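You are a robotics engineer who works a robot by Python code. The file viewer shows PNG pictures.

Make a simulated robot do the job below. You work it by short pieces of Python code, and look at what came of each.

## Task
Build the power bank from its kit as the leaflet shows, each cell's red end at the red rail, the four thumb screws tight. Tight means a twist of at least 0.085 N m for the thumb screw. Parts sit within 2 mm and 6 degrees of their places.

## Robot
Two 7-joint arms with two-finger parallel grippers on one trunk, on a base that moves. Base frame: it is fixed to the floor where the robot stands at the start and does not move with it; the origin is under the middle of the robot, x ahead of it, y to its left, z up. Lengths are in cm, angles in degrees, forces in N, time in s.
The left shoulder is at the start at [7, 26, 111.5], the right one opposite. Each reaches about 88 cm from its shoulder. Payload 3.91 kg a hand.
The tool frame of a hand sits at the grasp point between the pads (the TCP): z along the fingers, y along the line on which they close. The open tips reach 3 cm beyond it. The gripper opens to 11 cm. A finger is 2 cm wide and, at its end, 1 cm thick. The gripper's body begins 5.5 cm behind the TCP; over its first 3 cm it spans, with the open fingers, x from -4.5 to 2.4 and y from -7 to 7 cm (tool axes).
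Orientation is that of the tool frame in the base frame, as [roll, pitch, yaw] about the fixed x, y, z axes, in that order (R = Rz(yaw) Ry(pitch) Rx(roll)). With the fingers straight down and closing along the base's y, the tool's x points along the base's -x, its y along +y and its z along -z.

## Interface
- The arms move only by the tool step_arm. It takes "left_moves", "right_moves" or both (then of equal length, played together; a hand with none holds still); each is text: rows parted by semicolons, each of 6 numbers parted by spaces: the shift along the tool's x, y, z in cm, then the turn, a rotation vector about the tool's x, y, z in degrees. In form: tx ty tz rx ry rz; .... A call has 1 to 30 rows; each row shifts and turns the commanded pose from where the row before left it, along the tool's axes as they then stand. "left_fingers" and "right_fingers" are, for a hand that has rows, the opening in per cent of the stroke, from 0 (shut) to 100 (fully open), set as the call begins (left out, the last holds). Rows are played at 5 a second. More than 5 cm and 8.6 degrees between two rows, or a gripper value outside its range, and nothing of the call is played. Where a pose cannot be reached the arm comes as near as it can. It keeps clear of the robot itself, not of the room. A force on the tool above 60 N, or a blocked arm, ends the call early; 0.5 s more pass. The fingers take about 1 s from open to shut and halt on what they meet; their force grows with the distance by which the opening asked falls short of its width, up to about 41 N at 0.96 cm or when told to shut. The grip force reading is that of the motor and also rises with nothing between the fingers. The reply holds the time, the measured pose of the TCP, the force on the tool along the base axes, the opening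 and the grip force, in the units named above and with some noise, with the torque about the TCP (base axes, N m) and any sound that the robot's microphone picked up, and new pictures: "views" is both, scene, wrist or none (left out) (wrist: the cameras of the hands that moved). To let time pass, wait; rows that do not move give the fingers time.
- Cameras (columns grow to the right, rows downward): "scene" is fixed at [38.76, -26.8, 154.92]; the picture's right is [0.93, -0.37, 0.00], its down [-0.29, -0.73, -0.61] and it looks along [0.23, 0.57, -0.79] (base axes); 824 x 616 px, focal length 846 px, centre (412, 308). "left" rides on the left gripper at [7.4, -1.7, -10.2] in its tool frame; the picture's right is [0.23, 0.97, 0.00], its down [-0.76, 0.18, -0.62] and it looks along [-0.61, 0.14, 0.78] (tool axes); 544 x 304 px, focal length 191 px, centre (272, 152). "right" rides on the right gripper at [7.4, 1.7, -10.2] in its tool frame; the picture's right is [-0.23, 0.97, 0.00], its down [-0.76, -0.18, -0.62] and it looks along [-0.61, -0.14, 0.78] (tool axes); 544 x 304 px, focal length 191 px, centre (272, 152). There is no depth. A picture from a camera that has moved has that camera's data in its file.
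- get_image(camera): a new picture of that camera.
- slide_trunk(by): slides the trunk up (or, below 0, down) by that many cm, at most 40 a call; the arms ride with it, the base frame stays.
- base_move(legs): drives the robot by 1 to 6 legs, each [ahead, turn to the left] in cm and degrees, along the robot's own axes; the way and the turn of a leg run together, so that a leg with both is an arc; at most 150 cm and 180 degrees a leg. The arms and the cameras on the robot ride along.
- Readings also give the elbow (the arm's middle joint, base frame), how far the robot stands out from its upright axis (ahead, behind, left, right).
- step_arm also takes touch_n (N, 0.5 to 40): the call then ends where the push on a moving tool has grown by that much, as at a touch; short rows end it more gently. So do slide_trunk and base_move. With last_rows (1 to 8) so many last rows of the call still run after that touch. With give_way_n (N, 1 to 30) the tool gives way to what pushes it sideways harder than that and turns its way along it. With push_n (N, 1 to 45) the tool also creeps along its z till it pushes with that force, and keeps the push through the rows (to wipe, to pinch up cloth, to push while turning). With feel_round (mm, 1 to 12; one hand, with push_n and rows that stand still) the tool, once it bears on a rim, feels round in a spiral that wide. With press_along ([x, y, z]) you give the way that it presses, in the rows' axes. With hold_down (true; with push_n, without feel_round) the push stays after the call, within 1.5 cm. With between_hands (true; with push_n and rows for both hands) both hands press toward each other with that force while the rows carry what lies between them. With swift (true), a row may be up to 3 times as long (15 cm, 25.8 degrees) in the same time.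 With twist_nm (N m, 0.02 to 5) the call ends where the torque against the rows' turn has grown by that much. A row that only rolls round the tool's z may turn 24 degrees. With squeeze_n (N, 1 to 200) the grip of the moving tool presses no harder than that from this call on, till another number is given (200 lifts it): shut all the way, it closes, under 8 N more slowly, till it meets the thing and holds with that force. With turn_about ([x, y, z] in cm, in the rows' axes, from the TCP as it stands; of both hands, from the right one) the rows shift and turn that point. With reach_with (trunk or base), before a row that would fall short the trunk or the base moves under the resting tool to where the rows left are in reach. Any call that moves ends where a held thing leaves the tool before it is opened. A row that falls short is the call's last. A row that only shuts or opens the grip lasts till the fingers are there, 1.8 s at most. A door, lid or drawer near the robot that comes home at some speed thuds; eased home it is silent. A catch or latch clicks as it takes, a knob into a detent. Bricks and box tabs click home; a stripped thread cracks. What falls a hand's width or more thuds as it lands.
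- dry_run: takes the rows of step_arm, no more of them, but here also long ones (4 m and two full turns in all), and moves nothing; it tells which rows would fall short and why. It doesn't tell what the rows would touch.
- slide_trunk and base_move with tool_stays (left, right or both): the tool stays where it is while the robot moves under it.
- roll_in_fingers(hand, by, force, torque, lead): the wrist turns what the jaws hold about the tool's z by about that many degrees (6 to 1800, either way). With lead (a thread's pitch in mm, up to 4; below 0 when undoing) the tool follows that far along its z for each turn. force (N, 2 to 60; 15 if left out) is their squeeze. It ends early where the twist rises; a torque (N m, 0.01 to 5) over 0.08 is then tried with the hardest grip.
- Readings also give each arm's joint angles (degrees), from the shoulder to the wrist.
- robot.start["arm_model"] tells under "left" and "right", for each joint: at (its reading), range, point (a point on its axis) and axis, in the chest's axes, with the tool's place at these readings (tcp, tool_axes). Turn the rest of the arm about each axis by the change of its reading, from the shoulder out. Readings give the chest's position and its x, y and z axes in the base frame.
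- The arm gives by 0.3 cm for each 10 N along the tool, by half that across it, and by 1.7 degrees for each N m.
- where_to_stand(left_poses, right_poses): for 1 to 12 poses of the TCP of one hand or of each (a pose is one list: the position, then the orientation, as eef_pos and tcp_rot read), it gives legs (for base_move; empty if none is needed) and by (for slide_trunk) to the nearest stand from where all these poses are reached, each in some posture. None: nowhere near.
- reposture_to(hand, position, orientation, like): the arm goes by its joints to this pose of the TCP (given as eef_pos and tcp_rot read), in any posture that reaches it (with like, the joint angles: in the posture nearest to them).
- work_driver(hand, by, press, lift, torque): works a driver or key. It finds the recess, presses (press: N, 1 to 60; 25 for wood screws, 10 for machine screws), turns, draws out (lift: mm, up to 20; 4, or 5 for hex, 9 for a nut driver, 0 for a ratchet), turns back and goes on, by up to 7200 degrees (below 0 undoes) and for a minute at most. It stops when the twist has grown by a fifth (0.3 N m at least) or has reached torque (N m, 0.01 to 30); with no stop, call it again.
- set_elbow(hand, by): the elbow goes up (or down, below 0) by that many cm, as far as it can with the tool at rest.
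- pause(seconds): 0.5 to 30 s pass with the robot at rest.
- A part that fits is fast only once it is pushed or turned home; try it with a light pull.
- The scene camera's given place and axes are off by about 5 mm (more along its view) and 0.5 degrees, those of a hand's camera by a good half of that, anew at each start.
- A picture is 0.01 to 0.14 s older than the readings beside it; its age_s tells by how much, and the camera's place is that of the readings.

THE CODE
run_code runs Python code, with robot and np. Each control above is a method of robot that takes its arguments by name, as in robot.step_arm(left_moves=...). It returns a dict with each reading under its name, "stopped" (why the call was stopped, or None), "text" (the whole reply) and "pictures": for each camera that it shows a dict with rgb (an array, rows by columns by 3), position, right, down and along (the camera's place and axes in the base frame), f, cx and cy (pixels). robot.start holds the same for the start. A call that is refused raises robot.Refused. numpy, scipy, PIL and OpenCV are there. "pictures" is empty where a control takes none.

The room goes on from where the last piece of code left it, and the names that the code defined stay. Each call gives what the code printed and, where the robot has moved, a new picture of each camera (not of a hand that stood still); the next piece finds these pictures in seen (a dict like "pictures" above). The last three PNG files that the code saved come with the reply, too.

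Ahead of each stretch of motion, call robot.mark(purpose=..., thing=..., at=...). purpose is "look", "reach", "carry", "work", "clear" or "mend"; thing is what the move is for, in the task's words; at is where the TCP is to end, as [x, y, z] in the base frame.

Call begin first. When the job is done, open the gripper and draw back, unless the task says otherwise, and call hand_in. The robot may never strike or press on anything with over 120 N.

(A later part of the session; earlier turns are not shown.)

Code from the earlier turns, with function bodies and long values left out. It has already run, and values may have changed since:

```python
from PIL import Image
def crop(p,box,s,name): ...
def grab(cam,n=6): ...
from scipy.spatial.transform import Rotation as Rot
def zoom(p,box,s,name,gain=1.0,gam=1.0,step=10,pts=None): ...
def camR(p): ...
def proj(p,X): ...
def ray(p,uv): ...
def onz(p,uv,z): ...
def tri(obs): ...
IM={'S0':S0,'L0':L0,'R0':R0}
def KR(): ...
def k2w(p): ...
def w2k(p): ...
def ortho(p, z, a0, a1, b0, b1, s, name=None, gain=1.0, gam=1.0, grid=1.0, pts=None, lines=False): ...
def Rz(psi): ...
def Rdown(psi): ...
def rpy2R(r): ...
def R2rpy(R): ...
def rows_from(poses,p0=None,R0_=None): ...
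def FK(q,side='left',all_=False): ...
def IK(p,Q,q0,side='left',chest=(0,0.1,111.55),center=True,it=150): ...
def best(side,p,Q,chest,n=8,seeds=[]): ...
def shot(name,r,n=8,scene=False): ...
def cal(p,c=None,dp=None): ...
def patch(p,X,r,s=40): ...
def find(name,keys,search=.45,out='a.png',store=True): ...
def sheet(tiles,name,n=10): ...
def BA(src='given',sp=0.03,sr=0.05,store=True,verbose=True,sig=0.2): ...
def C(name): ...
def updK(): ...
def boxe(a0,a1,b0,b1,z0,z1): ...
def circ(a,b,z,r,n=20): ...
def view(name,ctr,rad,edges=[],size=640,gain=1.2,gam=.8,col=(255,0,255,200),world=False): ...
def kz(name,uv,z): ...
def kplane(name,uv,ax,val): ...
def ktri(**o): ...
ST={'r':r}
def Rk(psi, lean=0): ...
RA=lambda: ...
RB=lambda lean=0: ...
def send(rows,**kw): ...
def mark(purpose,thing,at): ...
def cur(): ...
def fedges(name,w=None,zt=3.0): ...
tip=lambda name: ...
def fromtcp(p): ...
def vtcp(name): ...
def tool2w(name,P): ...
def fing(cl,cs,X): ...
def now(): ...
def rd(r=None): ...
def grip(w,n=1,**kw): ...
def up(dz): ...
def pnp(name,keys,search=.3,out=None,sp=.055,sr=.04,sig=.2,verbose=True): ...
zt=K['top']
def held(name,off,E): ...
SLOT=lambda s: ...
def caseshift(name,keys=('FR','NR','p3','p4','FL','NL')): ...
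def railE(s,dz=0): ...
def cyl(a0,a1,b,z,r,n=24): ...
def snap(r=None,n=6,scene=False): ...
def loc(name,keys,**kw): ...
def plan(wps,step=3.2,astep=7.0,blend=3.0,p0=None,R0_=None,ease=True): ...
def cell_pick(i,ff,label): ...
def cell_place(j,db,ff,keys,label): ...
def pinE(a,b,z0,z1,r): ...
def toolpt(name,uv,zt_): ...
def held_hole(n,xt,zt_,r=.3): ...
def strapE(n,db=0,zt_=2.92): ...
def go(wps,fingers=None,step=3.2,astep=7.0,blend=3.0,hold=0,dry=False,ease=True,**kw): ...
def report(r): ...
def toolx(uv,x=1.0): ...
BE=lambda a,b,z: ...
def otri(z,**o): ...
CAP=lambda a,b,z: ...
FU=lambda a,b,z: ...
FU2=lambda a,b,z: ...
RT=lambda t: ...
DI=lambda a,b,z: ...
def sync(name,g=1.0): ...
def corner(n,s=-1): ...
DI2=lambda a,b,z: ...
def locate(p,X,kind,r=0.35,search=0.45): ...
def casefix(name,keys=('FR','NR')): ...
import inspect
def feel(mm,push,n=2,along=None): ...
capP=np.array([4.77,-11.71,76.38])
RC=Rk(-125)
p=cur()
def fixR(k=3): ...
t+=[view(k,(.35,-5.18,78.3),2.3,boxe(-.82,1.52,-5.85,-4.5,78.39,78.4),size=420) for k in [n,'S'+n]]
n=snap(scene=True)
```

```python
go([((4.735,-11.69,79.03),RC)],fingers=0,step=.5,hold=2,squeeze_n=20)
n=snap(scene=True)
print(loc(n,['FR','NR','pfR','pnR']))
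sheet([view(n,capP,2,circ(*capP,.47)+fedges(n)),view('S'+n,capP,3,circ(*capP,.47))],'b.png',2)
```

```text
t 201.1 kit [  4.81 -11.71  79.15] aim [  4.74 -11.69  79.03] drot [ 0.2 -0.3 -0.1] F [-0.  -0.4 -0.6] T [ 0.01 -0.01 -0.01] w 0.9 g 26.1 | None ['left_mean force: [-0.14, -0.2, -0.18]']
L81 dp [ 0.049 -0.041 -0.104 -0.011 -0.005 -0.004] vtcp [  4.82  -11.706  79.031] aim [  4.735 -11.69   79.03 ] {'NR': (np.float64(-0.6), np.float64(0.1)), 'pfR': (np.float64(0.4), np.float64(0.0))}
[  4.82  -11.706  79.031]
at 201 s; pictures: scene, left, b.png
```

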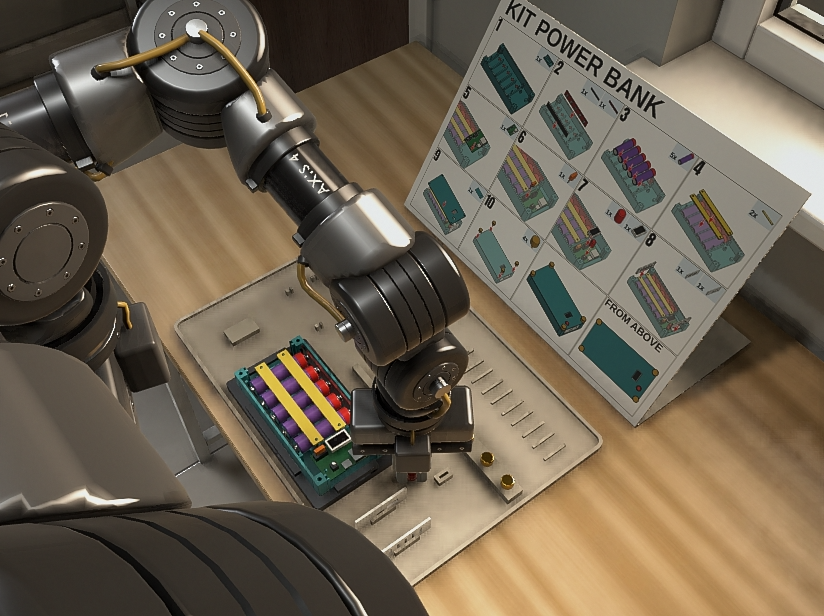

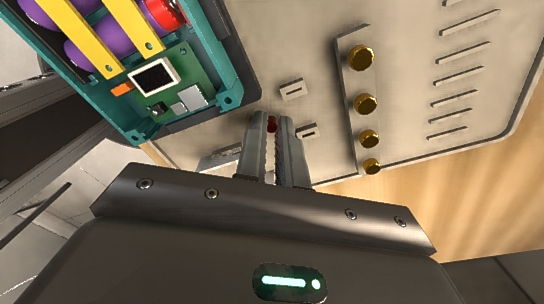

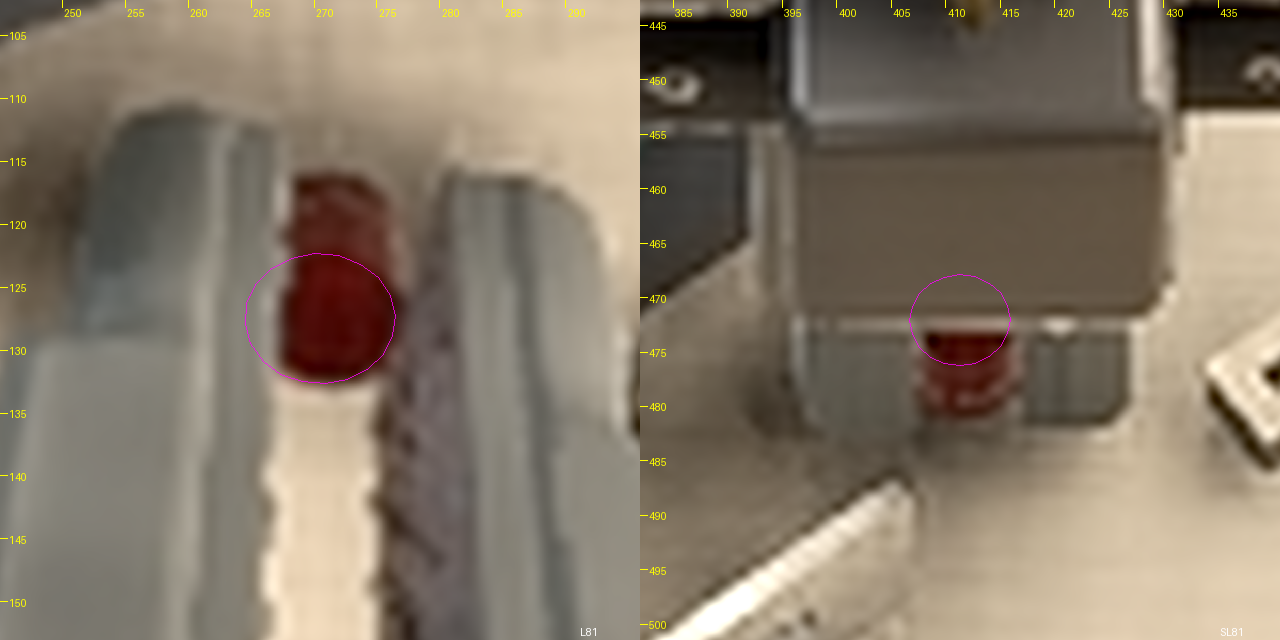

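```python
off=np.array([-.02,-.025,-2.68]); stem=np.array([-1.40,-6.96,78.06])
tg=np.array([stem[0]-off[0],stem[1]-off[1],82.3])
mark('carry','button cap',(tg[0],tg[1],81.5))
sync(n,.6); p=cur()
go([((p[0],p[1],83.6),RC),((tg[0],tg[1],83.6),RC),(tg,RC)],blend=1.2,step=2.6)
n=snap(scene=True)
print(loc(n,['FR','NR','pfR','pnR'],out='a.png'))
CE=circ(0,0,0,.47)+circ(0,0,-1.11,.48)
sheet([view(n,stem,2,held(n,off,CE)+circ(*stem,.15)),view('S'+n,stem,3,held(n,off,CE)+circ(*stem,.15))],'b.png',2)
```

```text
t 203.5 kit [-1.36 -6.94 82.4 ] aim [-1.38 -6.94 82.3 ] drot [ 0.2 -0.3 -0.1] F [-0.5 -0.1 -0.4] T [-0.01  0.01  0.01] w 0.88 g 25.7 | None []
L82 dp [ 0.036 -0.024  0.004 -0.006  0.    -0.009] vtcp [-1.319 -6.945 82.295] aim [-1.38  -6.935 82.3  ] {'NR': (np.float64(-4.7), np.float64(0.6))}
[-1.319 -6.945 82.295]
at 204 s; pictures: scene, left, a.png, b.png
```

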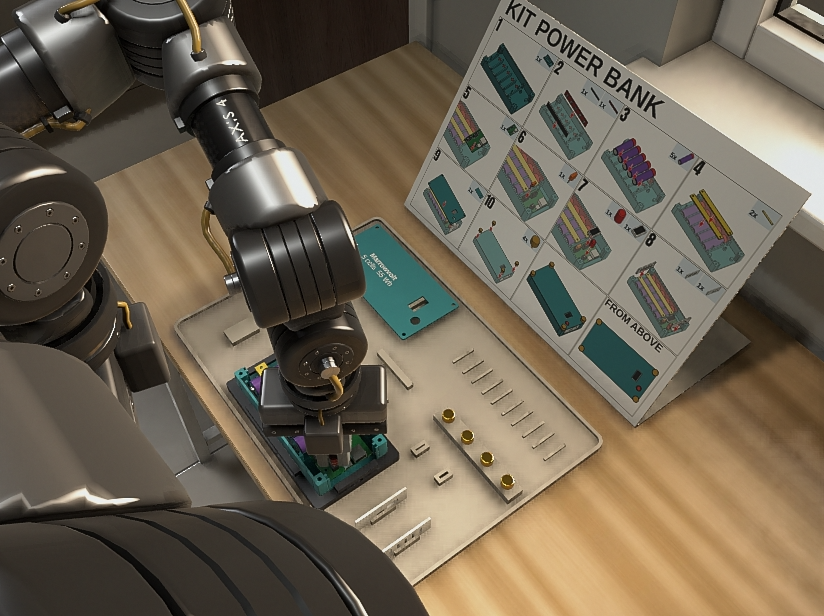

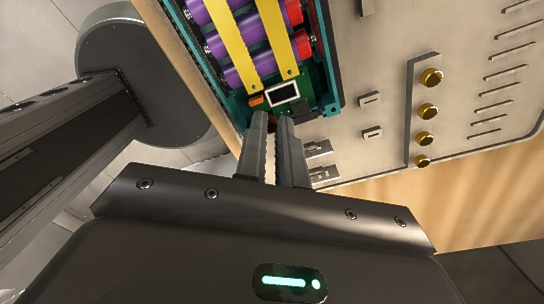

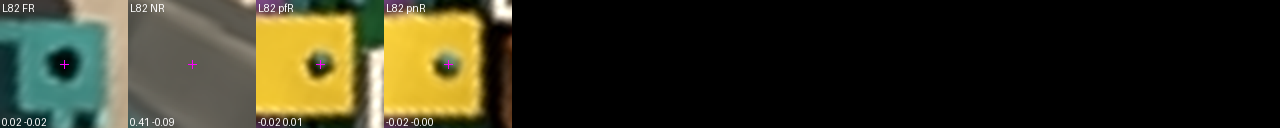

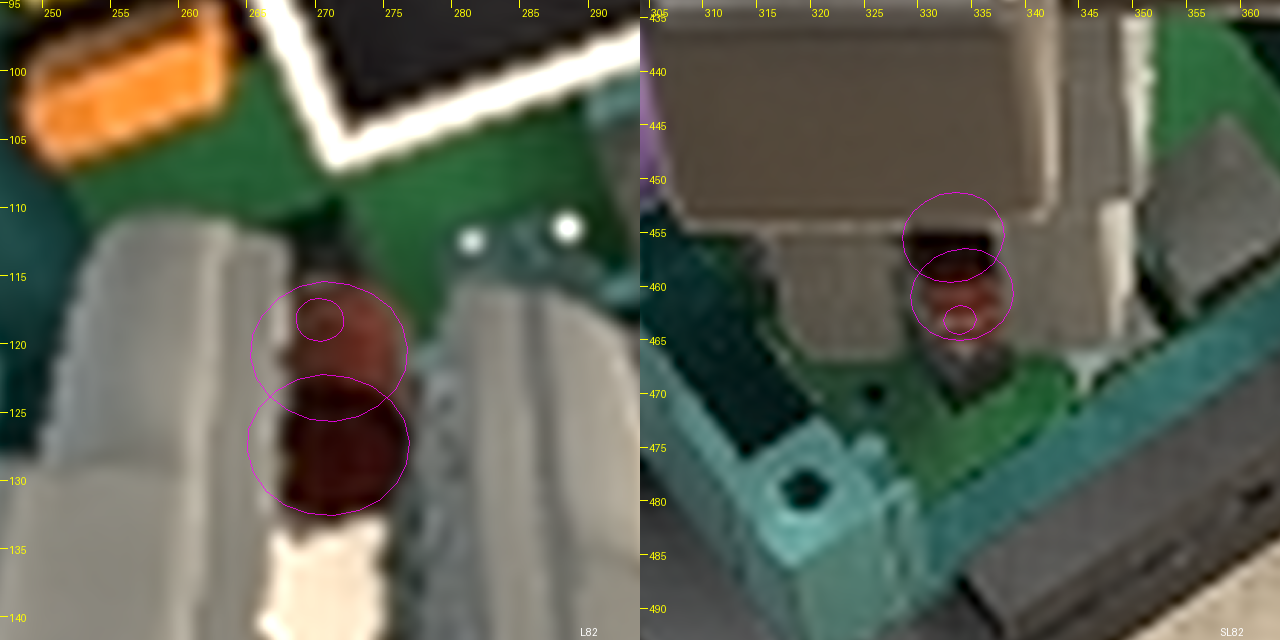

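```python
print(loc(n,['FR','pfR','pnR']))
sync(n,.8)
off=np.array([-.03,-.04,-2.68])
tg=np.array([stem[0]-off[0],stem[1]-off[1],82.05])
go([(tg,RC),((tg[0],tg[1],81.3),RC)],step=.12,ease=False,touch_n=3,blend=.05)
n=snap(scene=True)
print(loc(n,['FR','pfR','pnR']))
sheet([view(n,stem,2,held(n,off,CE)+circ(*stem,.15)),view('S'+n,stem,3,held(n,off,CE)+circ(*stem,.15))],'b.png',2)
```

```text
L82 dp [ 0.044 -0.037 -0.039 -0.002 -0.006 -0.008] vtcp [-1.313 -6.96  82.251] aim [-1.38  -6.935 82.3  ] {}
[-1.313 -6.96  82.251]
t 205.9 kit [-1.5  -7.01 81.72] aim [-1.37 -6.92 81.3 ] drot [ 0.2 -0.3 -0.1] F [-0.5  0.1  0.6] T [ 0.01 -0.05  0.01] w 0.88 g 25.9 | TOUCH stopped in row 9 ( []
L83 dp [ 0.065  0.063 -0.061  0.011 -0.008 -0.005] vtcp [-1.381 -6.96  81.648] aim [-1.37  -6.92  81.719] {}
[-1.381 -6.96  81.648]
at 206 s; pictures: scene, left, b.png
```

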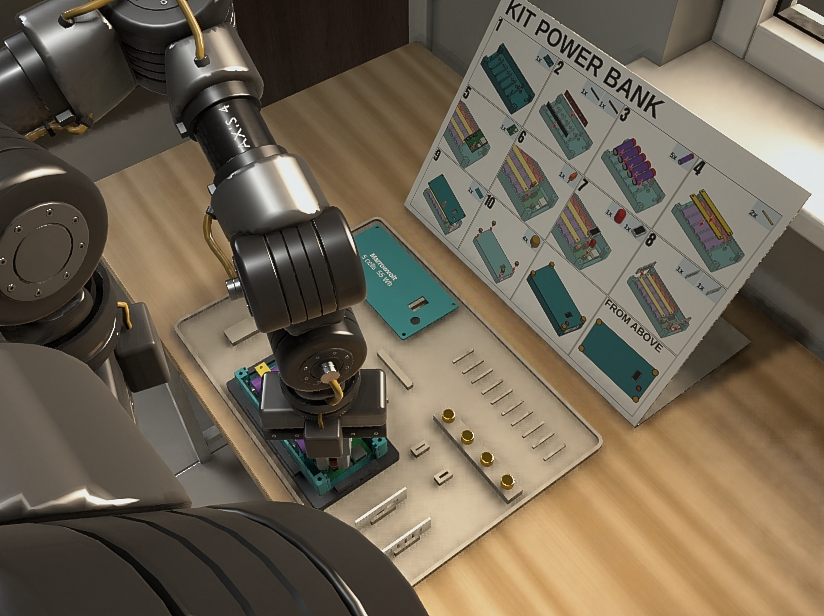

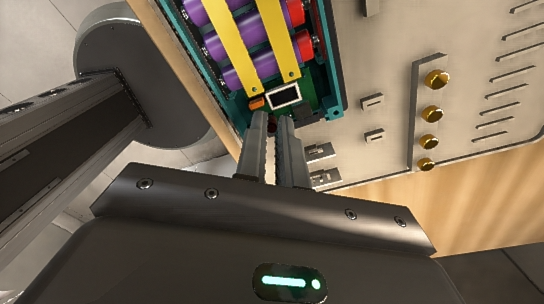

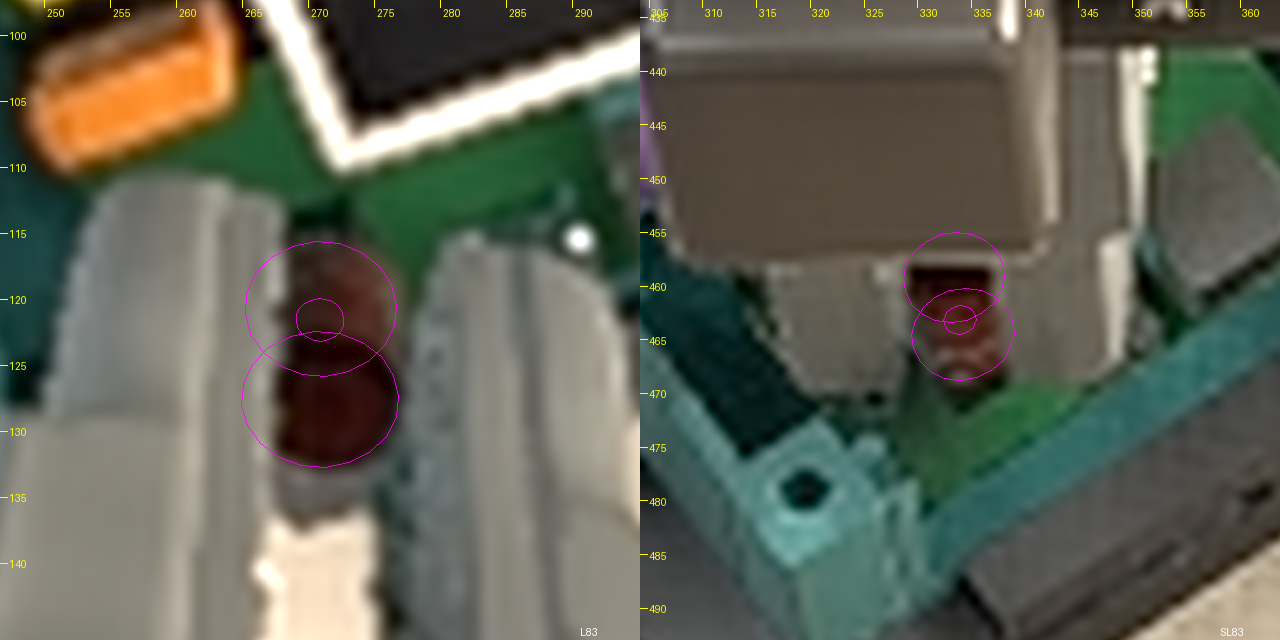

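```python
mark('work','button cap',(tg[0],tg[1],81.45))
r=feel(1.5,10)
n=snap(scene=True)
print(loc(n,['FR','pfR','pnR']))
sheet([view(n,stem,2,held(n,off,CE)+circ(*stem,.15)),view('S'+n,stem,3,held(n,off,CE)+circ(*stem,.15))],'b.png',2)
```

```text
t 208.6 kit [-1.34 -7.05 81.57] aim [-1.37 -6.92 81.72] drot [ 0.2 -0.3 -0.1] F [ 0.3 -0.1  0.9] T [-0.02 -0.04  0.01] w 0.88 g 26.1 | stopped in row 2 (left hand): it sank and bears again, or is held from two sides; the commanded pose is now the measured one ['left_mean force: [0.04, 0.23, 6.87]', 'the left tool went since the first touch: [0.07, -0.06, -0.09]', 'heard: snap']
['the left tool went since the first touch: [0.07, -0.06, -0.09]', 'heard: snap']
L84 dp [ 0.028  0.019 -0.01   0.002 -0.005 -0.01 ] vtcp [-1.361 -7.04  81.524] aim [-1.339 -7.049 81.57 ] {}
[-1.361 -7.04  81.524]
at 209 s; pictures: scene, b.png
```

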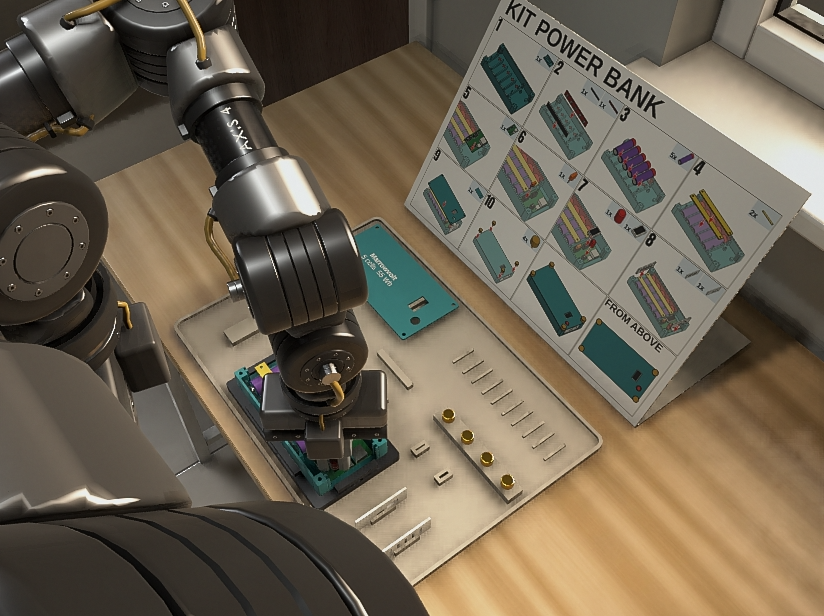

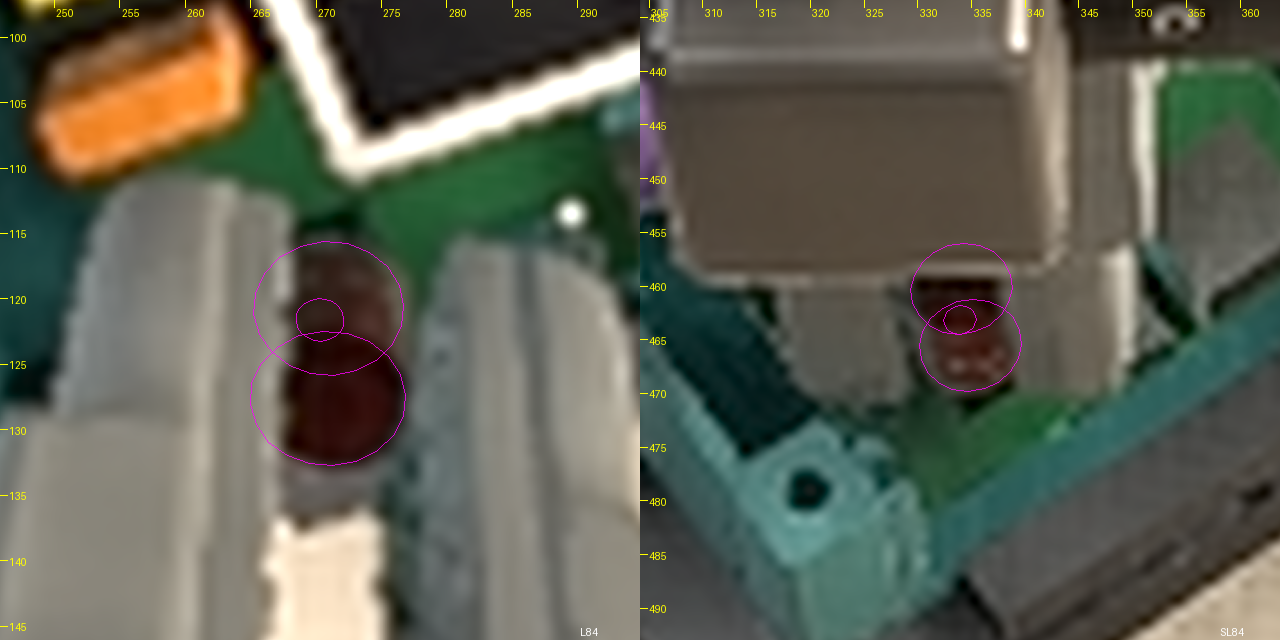

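```python
ims=[]
for k in ['L79','L80','L66','L67']:
    for (a0,a1) in [(2,4.4),(-4.4,-2)]:
        ims.append(np.array(ortho(C(k),zt,a0,a1,-9,-6.8,180,gain=1.3,gam=.8,grid=.2)))
sheet(ims,'a.png',4)
# views of the left end
cand=[]
for k in IM:
    if k.startswith('L'):
        try:
            p=C(k); X=k2w([0,8.1,zt]); uv=proj(p,X)[0]; d=np.linalg.norm(X-p['position'])
            if 20<uv[0]<524 and 10<uv[1]<150 and (X-p['position'])@p['along']>0: cand.append((round(d,1),k,uv.round(),w2k(p['position']).round(1)))
        except Exception as e: pass
for c in sorted(cand,key=lambda c:c[0])[:14]: print(c)
```

```text
(np.float64(13.3), 'L57', array([273.,  28.]), array([-0.3,  9.3, 91.9]))
(np.float64(13.3), 'L58', array([273.,  28.]), array([-0.3,  9.3, 91.8]))
(np.float64(13.7), 'L17', array([231.,  13.]), array([ 2.2,  9.2, 92.1]))
(np.float64(13.7), 'L31', array([296.,  31.]), array([-1.7,  9.1, 92.1]))
(np.float64(13.7), 'L32', array([296.,  31.]), array([-1.7,  9.1, 92.1]))
(np.float64(13.7), 'L46', array([319.,  41.]), array([-3.2,  9.3, 91.8]))
(np.float64(13.7), 'L48', array([318.,  41.]), array([-3.2,  9.3, 91.8]))
(np.float64(13.7), 'L50', array([319.,  40.]), array([-3.2,  9.3, 91.8]))
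(np.float64(13.8), 'L16', array([232.,  15.]), array([ 2.1,  9.2, 92.1]))
(np.float64(13.9), 'L47', array([317.,  40.]), array([-3.1,  9.3, 92.1]))
(np.float64(13.9), 'L51', array([317.,  39.]), array([-3.1,  9.2, 92.1]))
(np.float64(14.0), 'L36', array([285.,  70.]), array([-1.7, 11.4, 92.1]))
(np.float64(14.0), 'L37', array([284.,  70.]), array([-1.6, 11.4, 92.1]))
(np.float64(14.0), 'L56', array([273.,  28.]), array([-0.3,  9.3, 92.5]))
at 209 s; pictures: a.png
```

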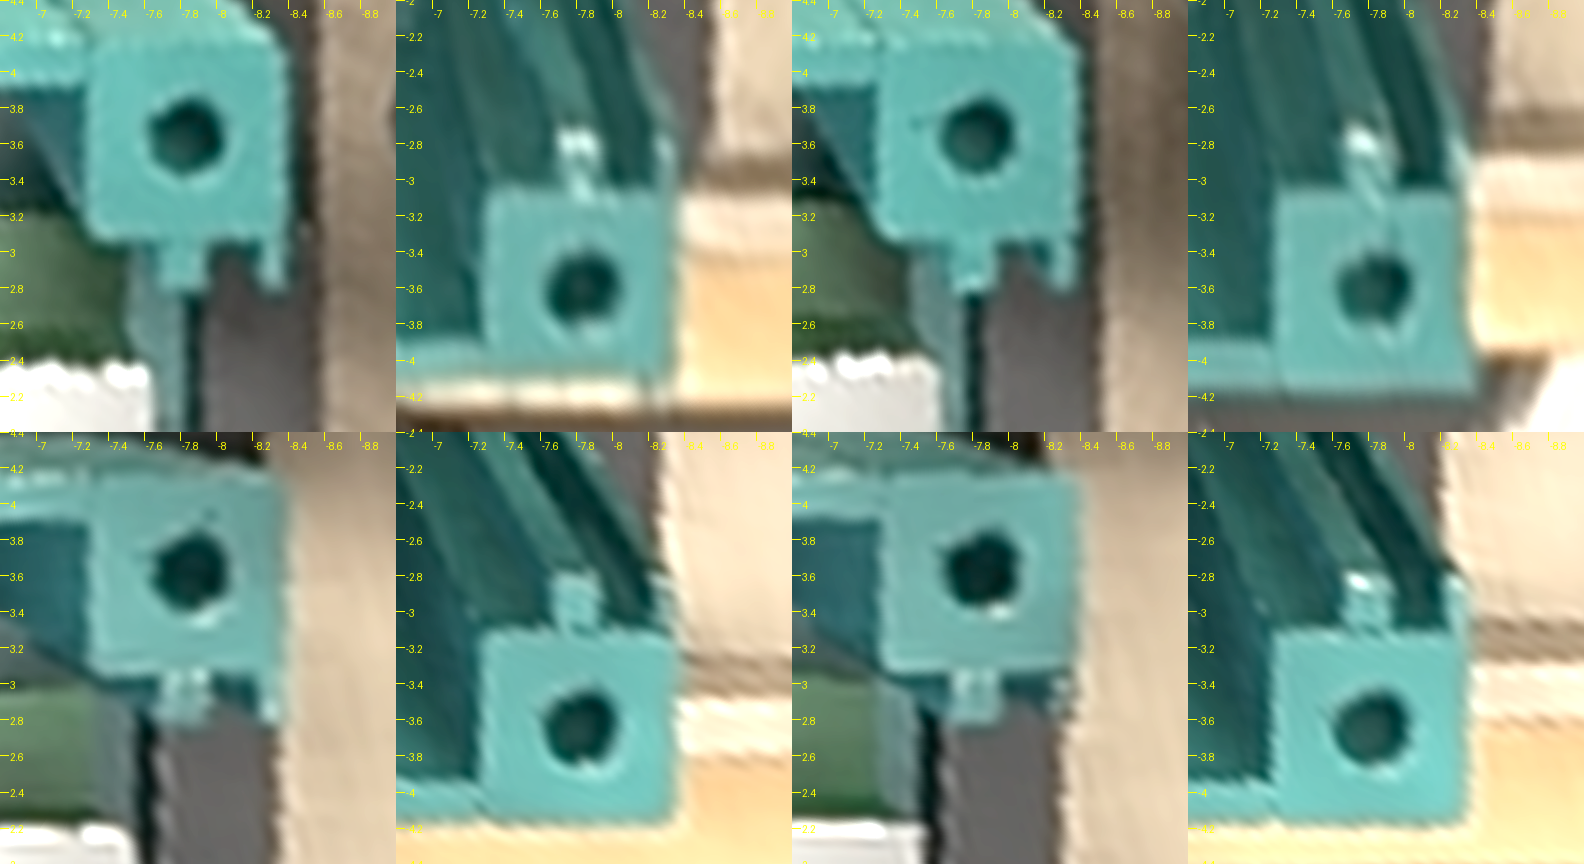

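```python
ims=[]
for k in ['L57','L36','L58']:
    ims.append(np.array(ortho(C(k),zt,-4.5,4.5,5,9,110,gain=1.3,gam=.8,grid=.5)))
ims.append(np.array(ortho(C('SL79'),zt,-4.5,4.5,5,9,110,gain=1.3,gam=.8,grid=.5)))
sheet(ims,'a.png',4)
PE=lambda a,b,zt_,t=.24,L=6.08,h=2.1: boxe(a-L/2,a+L/2,b-t/2,b+t/2,zt_-h,zt_)
sheet([view(k,(0,-13.15,76.4),3.8,PE(0,-13.15,77.35),size=560) for k in ['L66','L73','L74','S0']]+[view(k,(0,-17.12,76.4),3.8,PE(0,-17.12,77.35),size=560) for k in ['L73','L74','S0','SL78']],'b.png',4)
```

```text
at 209 s; pictures: a.png
```

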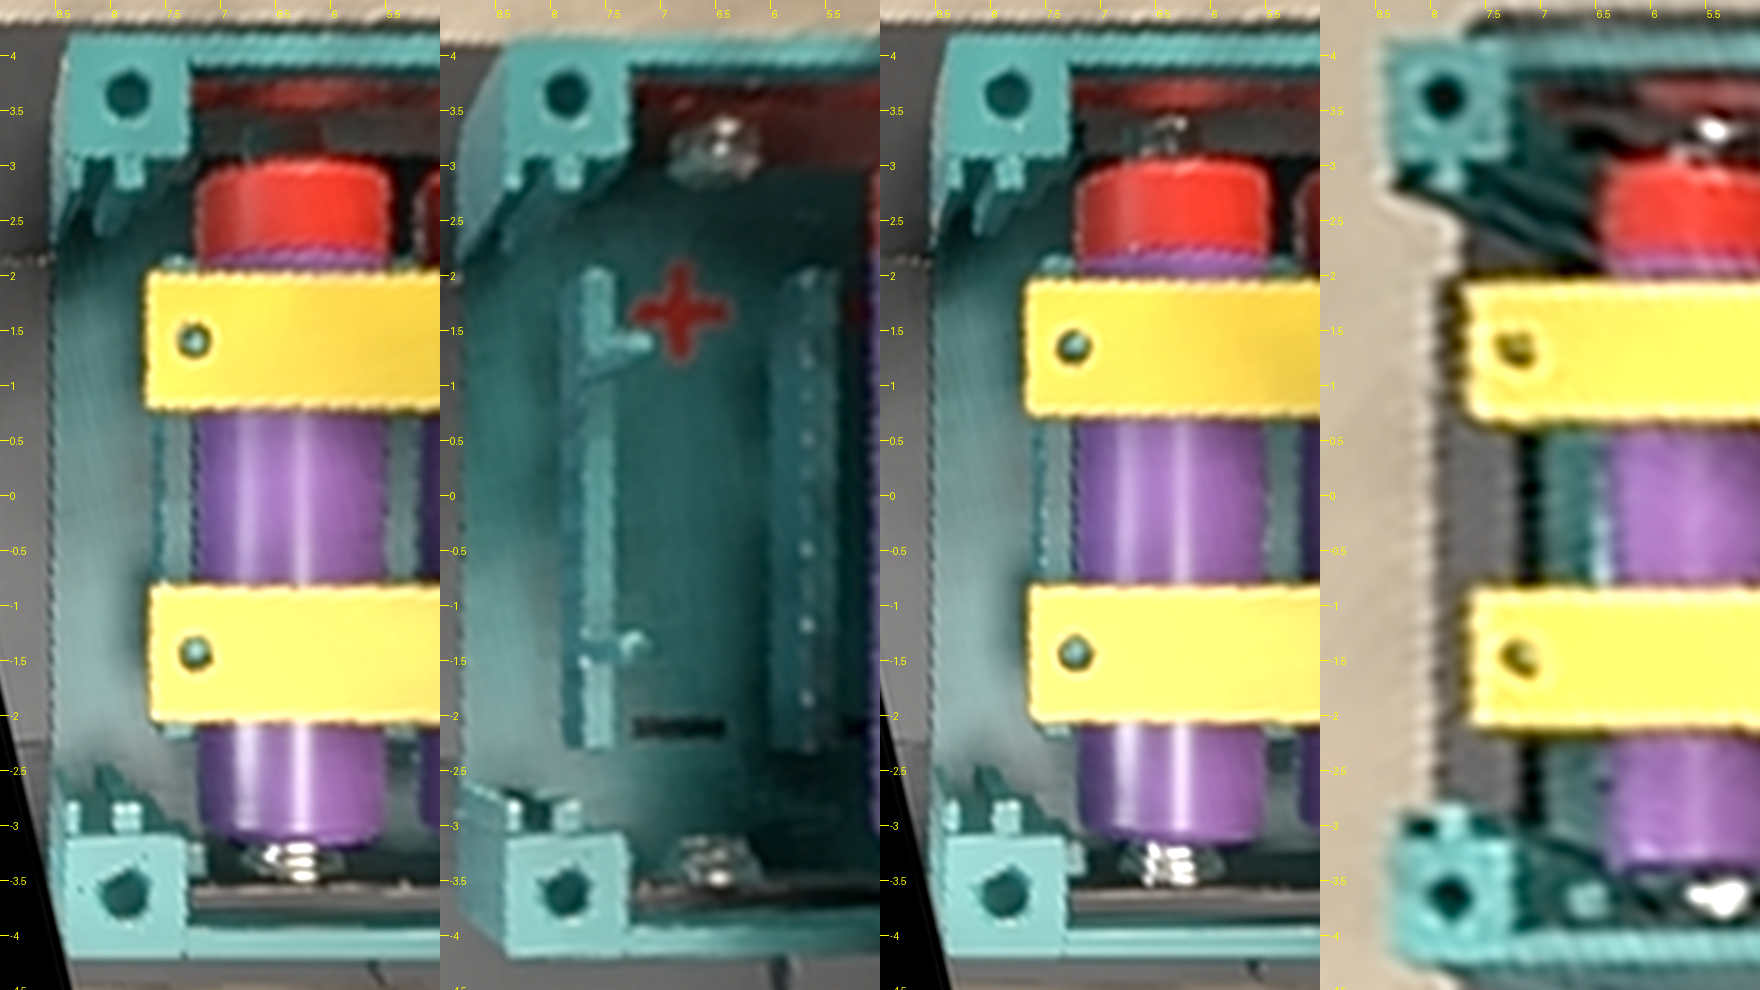

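View /tmp/b.png

```text
The path /tmp/b.png does not exist. Please provide a valid path.
```

```python
import os; print(os.getcwd())
sheet([view(k,(0,-13.15,76.4),3.8,PE(0,-13.15,77.35),size=460) for k in ['L66','L73','L74','S0']]+[view(k,(0,-17.12,76.4),3.8,PE(0,-17.12,77.35),size=460) for k in ['L73','L74','S0','SL78']],'c.png',4)
```

```text
/workdir/runs/start0
at 209 s; pictures: c.png
```

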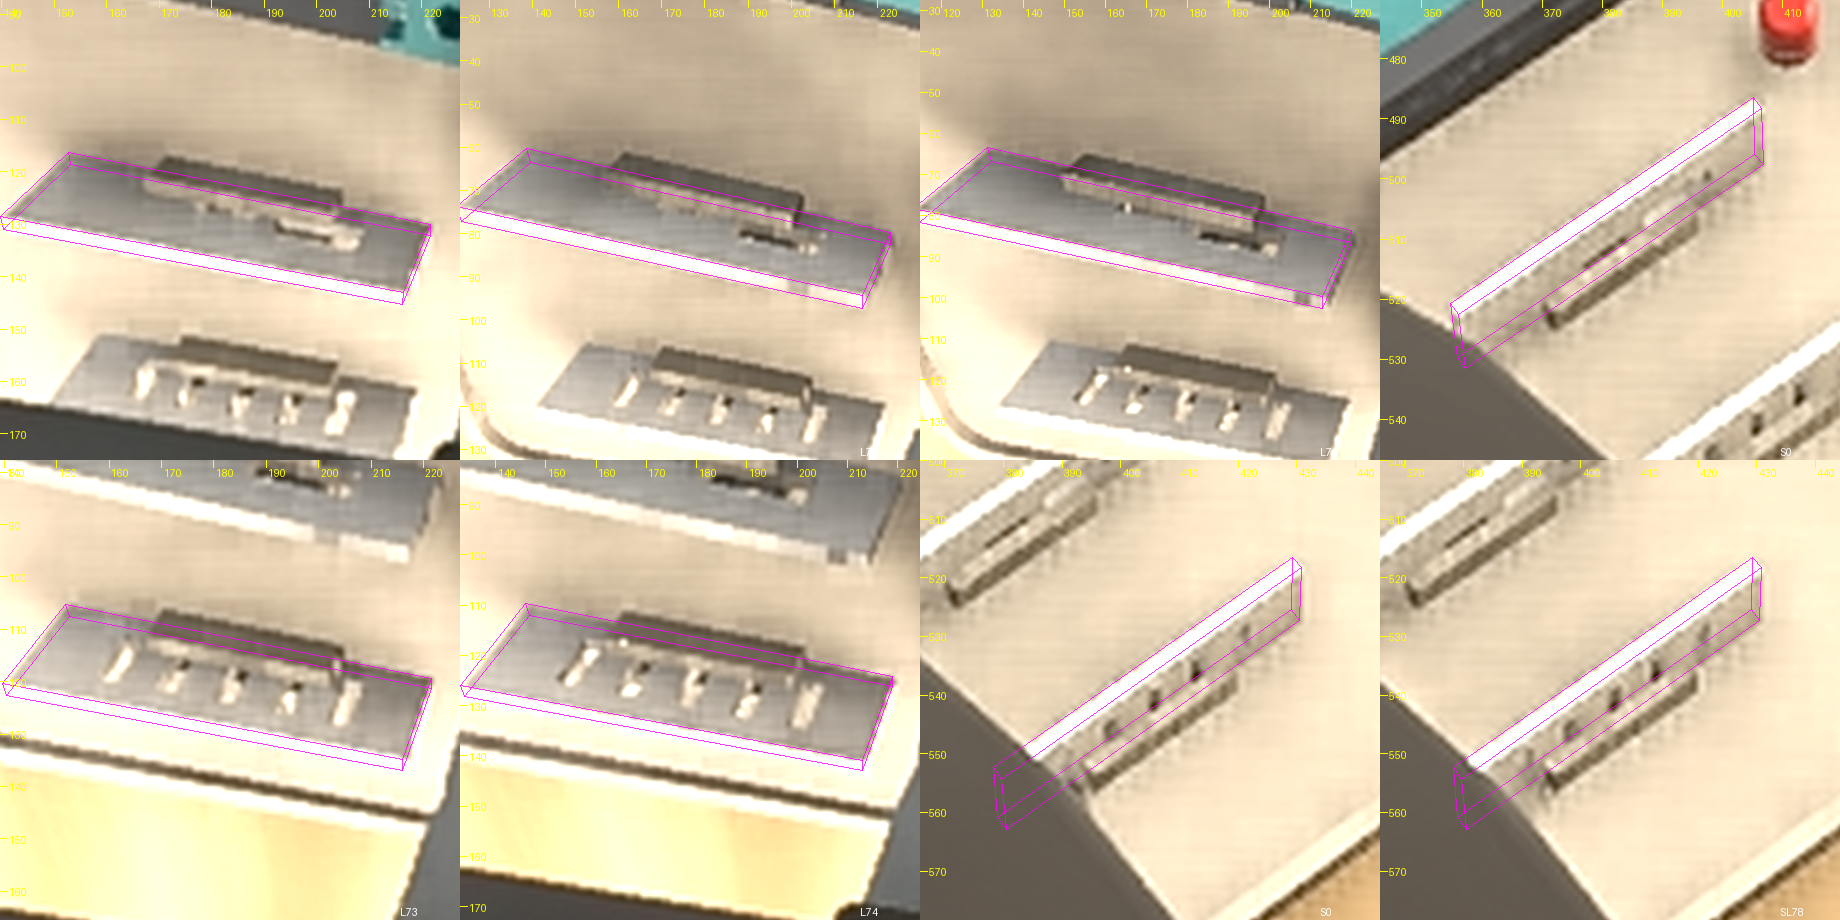

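```python
def fixR(R_meas=None):
    ST['R']=rpy2R(ST['r']['left_tcp_rot'])
fixR(); sync(n,.5)
mark('clear','button cap',(-1.36,-7.04,83.2))
grip(1.4,squeeze_n=200)
pp=np.array([0.42,-13.15,79.87])
mark('reach','port end plate',pp)
p=cur()
go([((p[0],p[1],83.3),None),((pp[0],pp[1],83.0),RB()),((pp[0],pp[1],81.0),RB())],blend=1.3)
n=snap(scene=True)
Image.fromarray(C(n)['rgb']).resize((1088,608),Image.LANCZOS).save('a.png')
sheet([view(n,(0,-13.15,76.6),4,PE(0.02,-13.15,77.35)),view('S'+n,(0,-13.15,76.6),5,PE(0.02,-13.15,77.35))],'b.png',2)
```

```text
t 209.2 kit [-1.33 -7.05 81.56] aim [-1.35 -7.04 81.55] drot [0. 0. 0.] F [ 0.9 -0.5 -0.6] T [-0.01  0.01 -0.04] w 1.35 g 0.1 | None ['left_mean force: [0.04, 0.3, 0.46]']
t 212.3 kit [  0.49 -13.25  81.05] aim [  0.42 -13.15  81.  ] drot [0.4 0.  0.1] F [0.5 0.1 0.6] T [0.   0.01 0.01] w 1.35 g 0.1 | None []
at 212 s; pictures: scene, left, a.png, b.png
```

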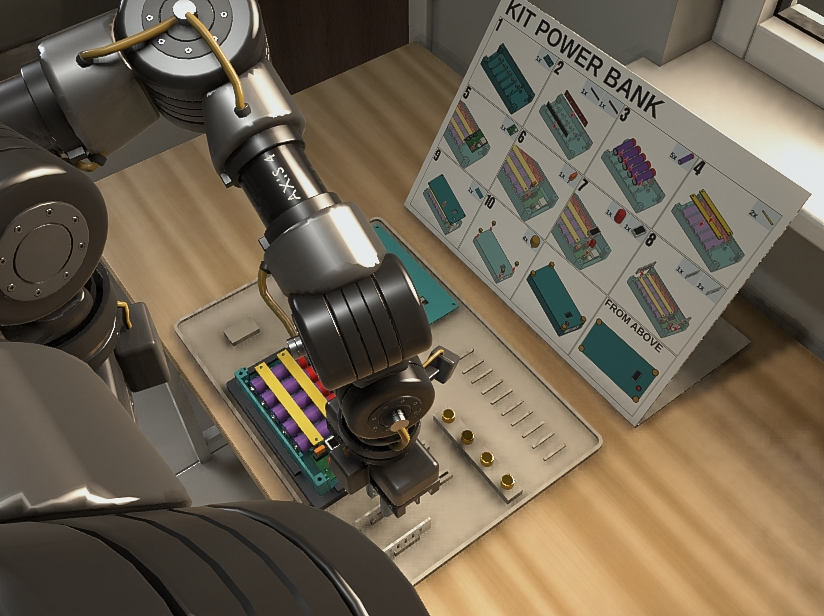

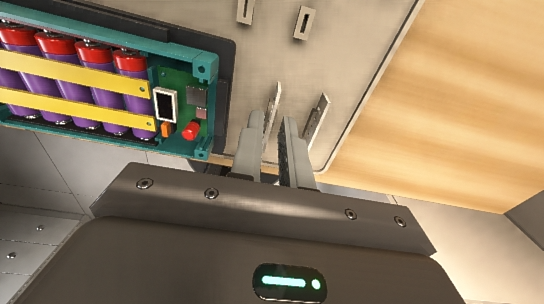

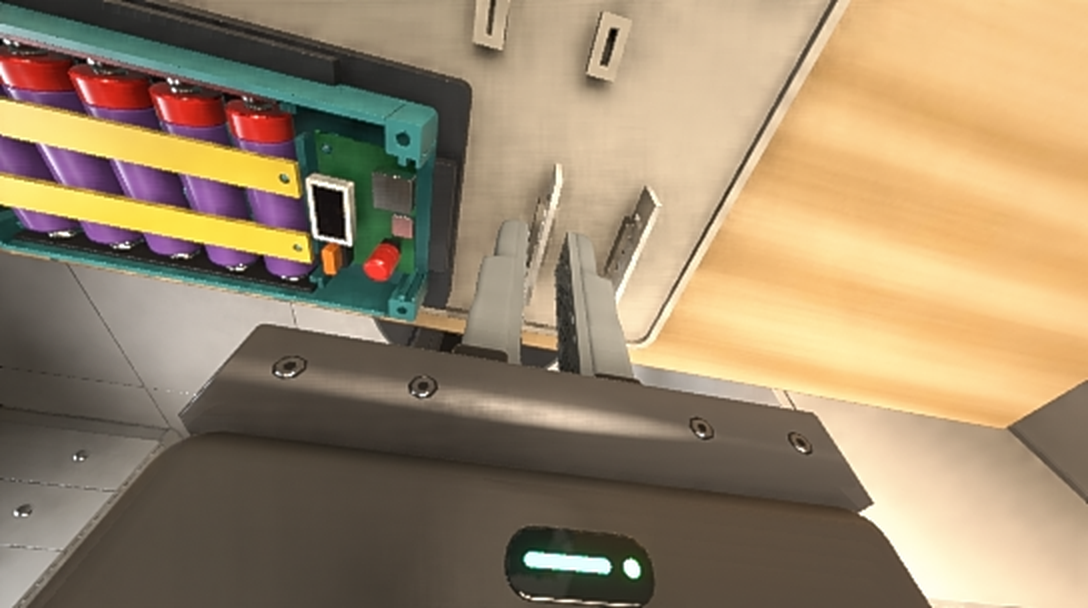

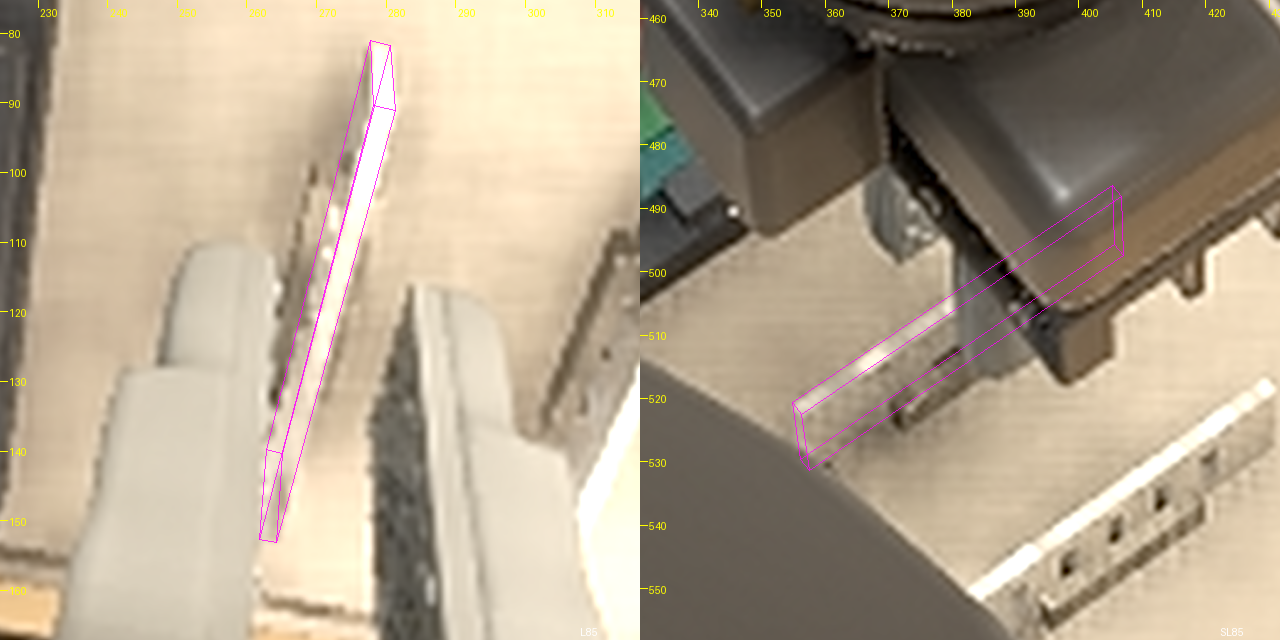

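```python
print(loc(n,['FR','NR','pfR','pnR'],out='a.png'))
def vrot(name): return (Rot.from_matrix(vtcp(name)[1]@ST['R'].T).as_rotvec(degrees=True)@KR()).round(2)
print(vrot(n))
sheet([view(n,(0,-13.15,76.6),4,PE(0.02,-13.15,77.35),gain=1,gam=1.6),view(n,(0,-17.12,76.6),4,PE(0.02,-17.12,77.35),gain=1,gam=1.6),view(n,(-1.4,-6.96,78.3),1.6,circ(-1.4,-6.96,78.85,.45)+circ(-1.4,-6.96,77.75,.47))],'b.png',3)
```

```text
L85 dp [ 0.002 -0.012  0.02  -0.007  0.007 -0.021] vtcp [  0.428 -13.153  80.999] aim [  0.42 -13.15  81.  ] {}
[  0.428 -13.153  80.999]
[0.35 0.02 0.12]
at 212 s; pictures: a.png, b.png
```

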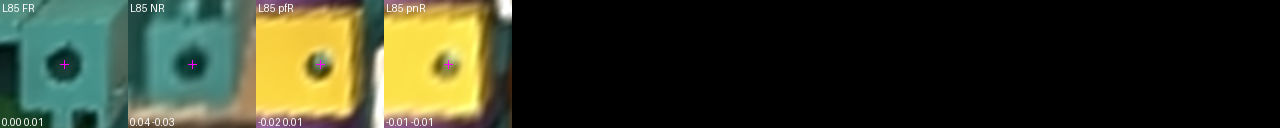

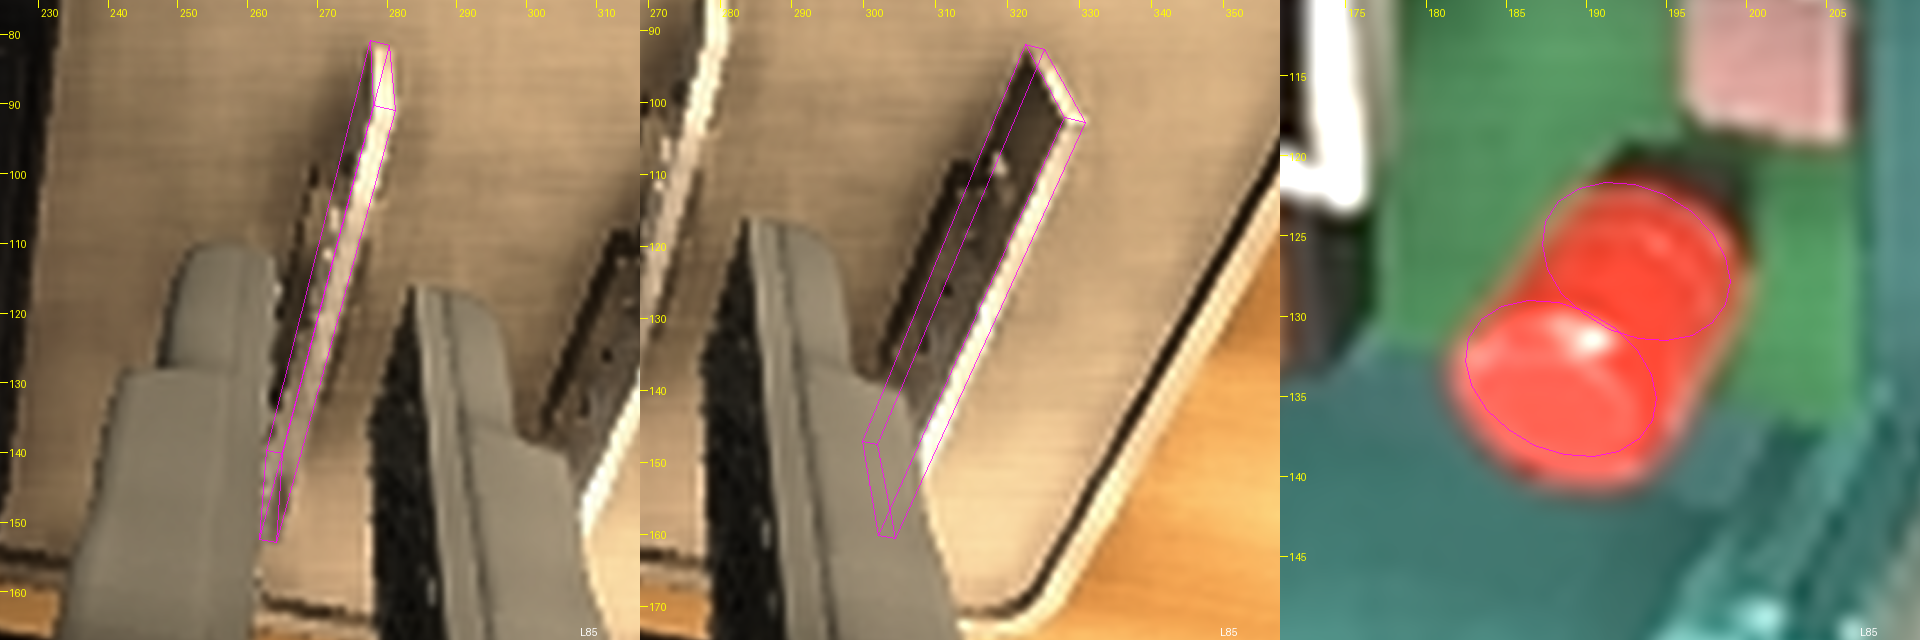

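```python
def syncR(name,g=1.0):
    d=Rot.from_matrix(vtcp(name)[1]@ST['R'].T).as_rotvec(); ST['R']=Rot.from_rotvec(g*d).as_matrix()@ST['R']
sync(n,.6); syncR(n)
go([(pp,RB())],step=.5)
grip(0,n=1)
n=snap(scene=True)
print(loc(n,['FR','NR','pfR','pnR']),vrot(n))
sheet([view(n,(0,-13.15,76.6),4,PE(0.02,-13.15,77.35),gain=1,gam=1.4),view('S'+n,(0,-13.15,76.6),4,PE(0.02,-13.15,77.35),gain=1,gam=1.4)],'b.png',2)
```

```text
t 213.5 kit [  0.4  -13.16  79.76] aim [  0.42 -13.15  79.87] drot [-0.3 -0.2  0. ] F [-0.3 -0.   1. ] T [ 0.06  0.   -0.03] w 1.35 g 0.0 | None []
t 214.0 kit [  0.34 -13.05  79.81] aim [  0.42 -13.15  79.87] drot [-0.4 -0.1  0. ] F [-0.8 -1.  -0.9] T [-0.01  0.01 -0.02] w 0.12 g 41.1 | None ['left_mean force: [-0.02, 0.21, 0.23]']
L86 dp [ 0.06  -0.04  -0.014 -0.011 -0.001 -0.022] vtcp [  0.482 -13.091  79.835] aim [  0.42 -13.15  79.87] {}
[  0.482 -13.091  79.835] [-0.4  -0.1   0.07]
at 215 s; pictures: scene, left, b.png
```

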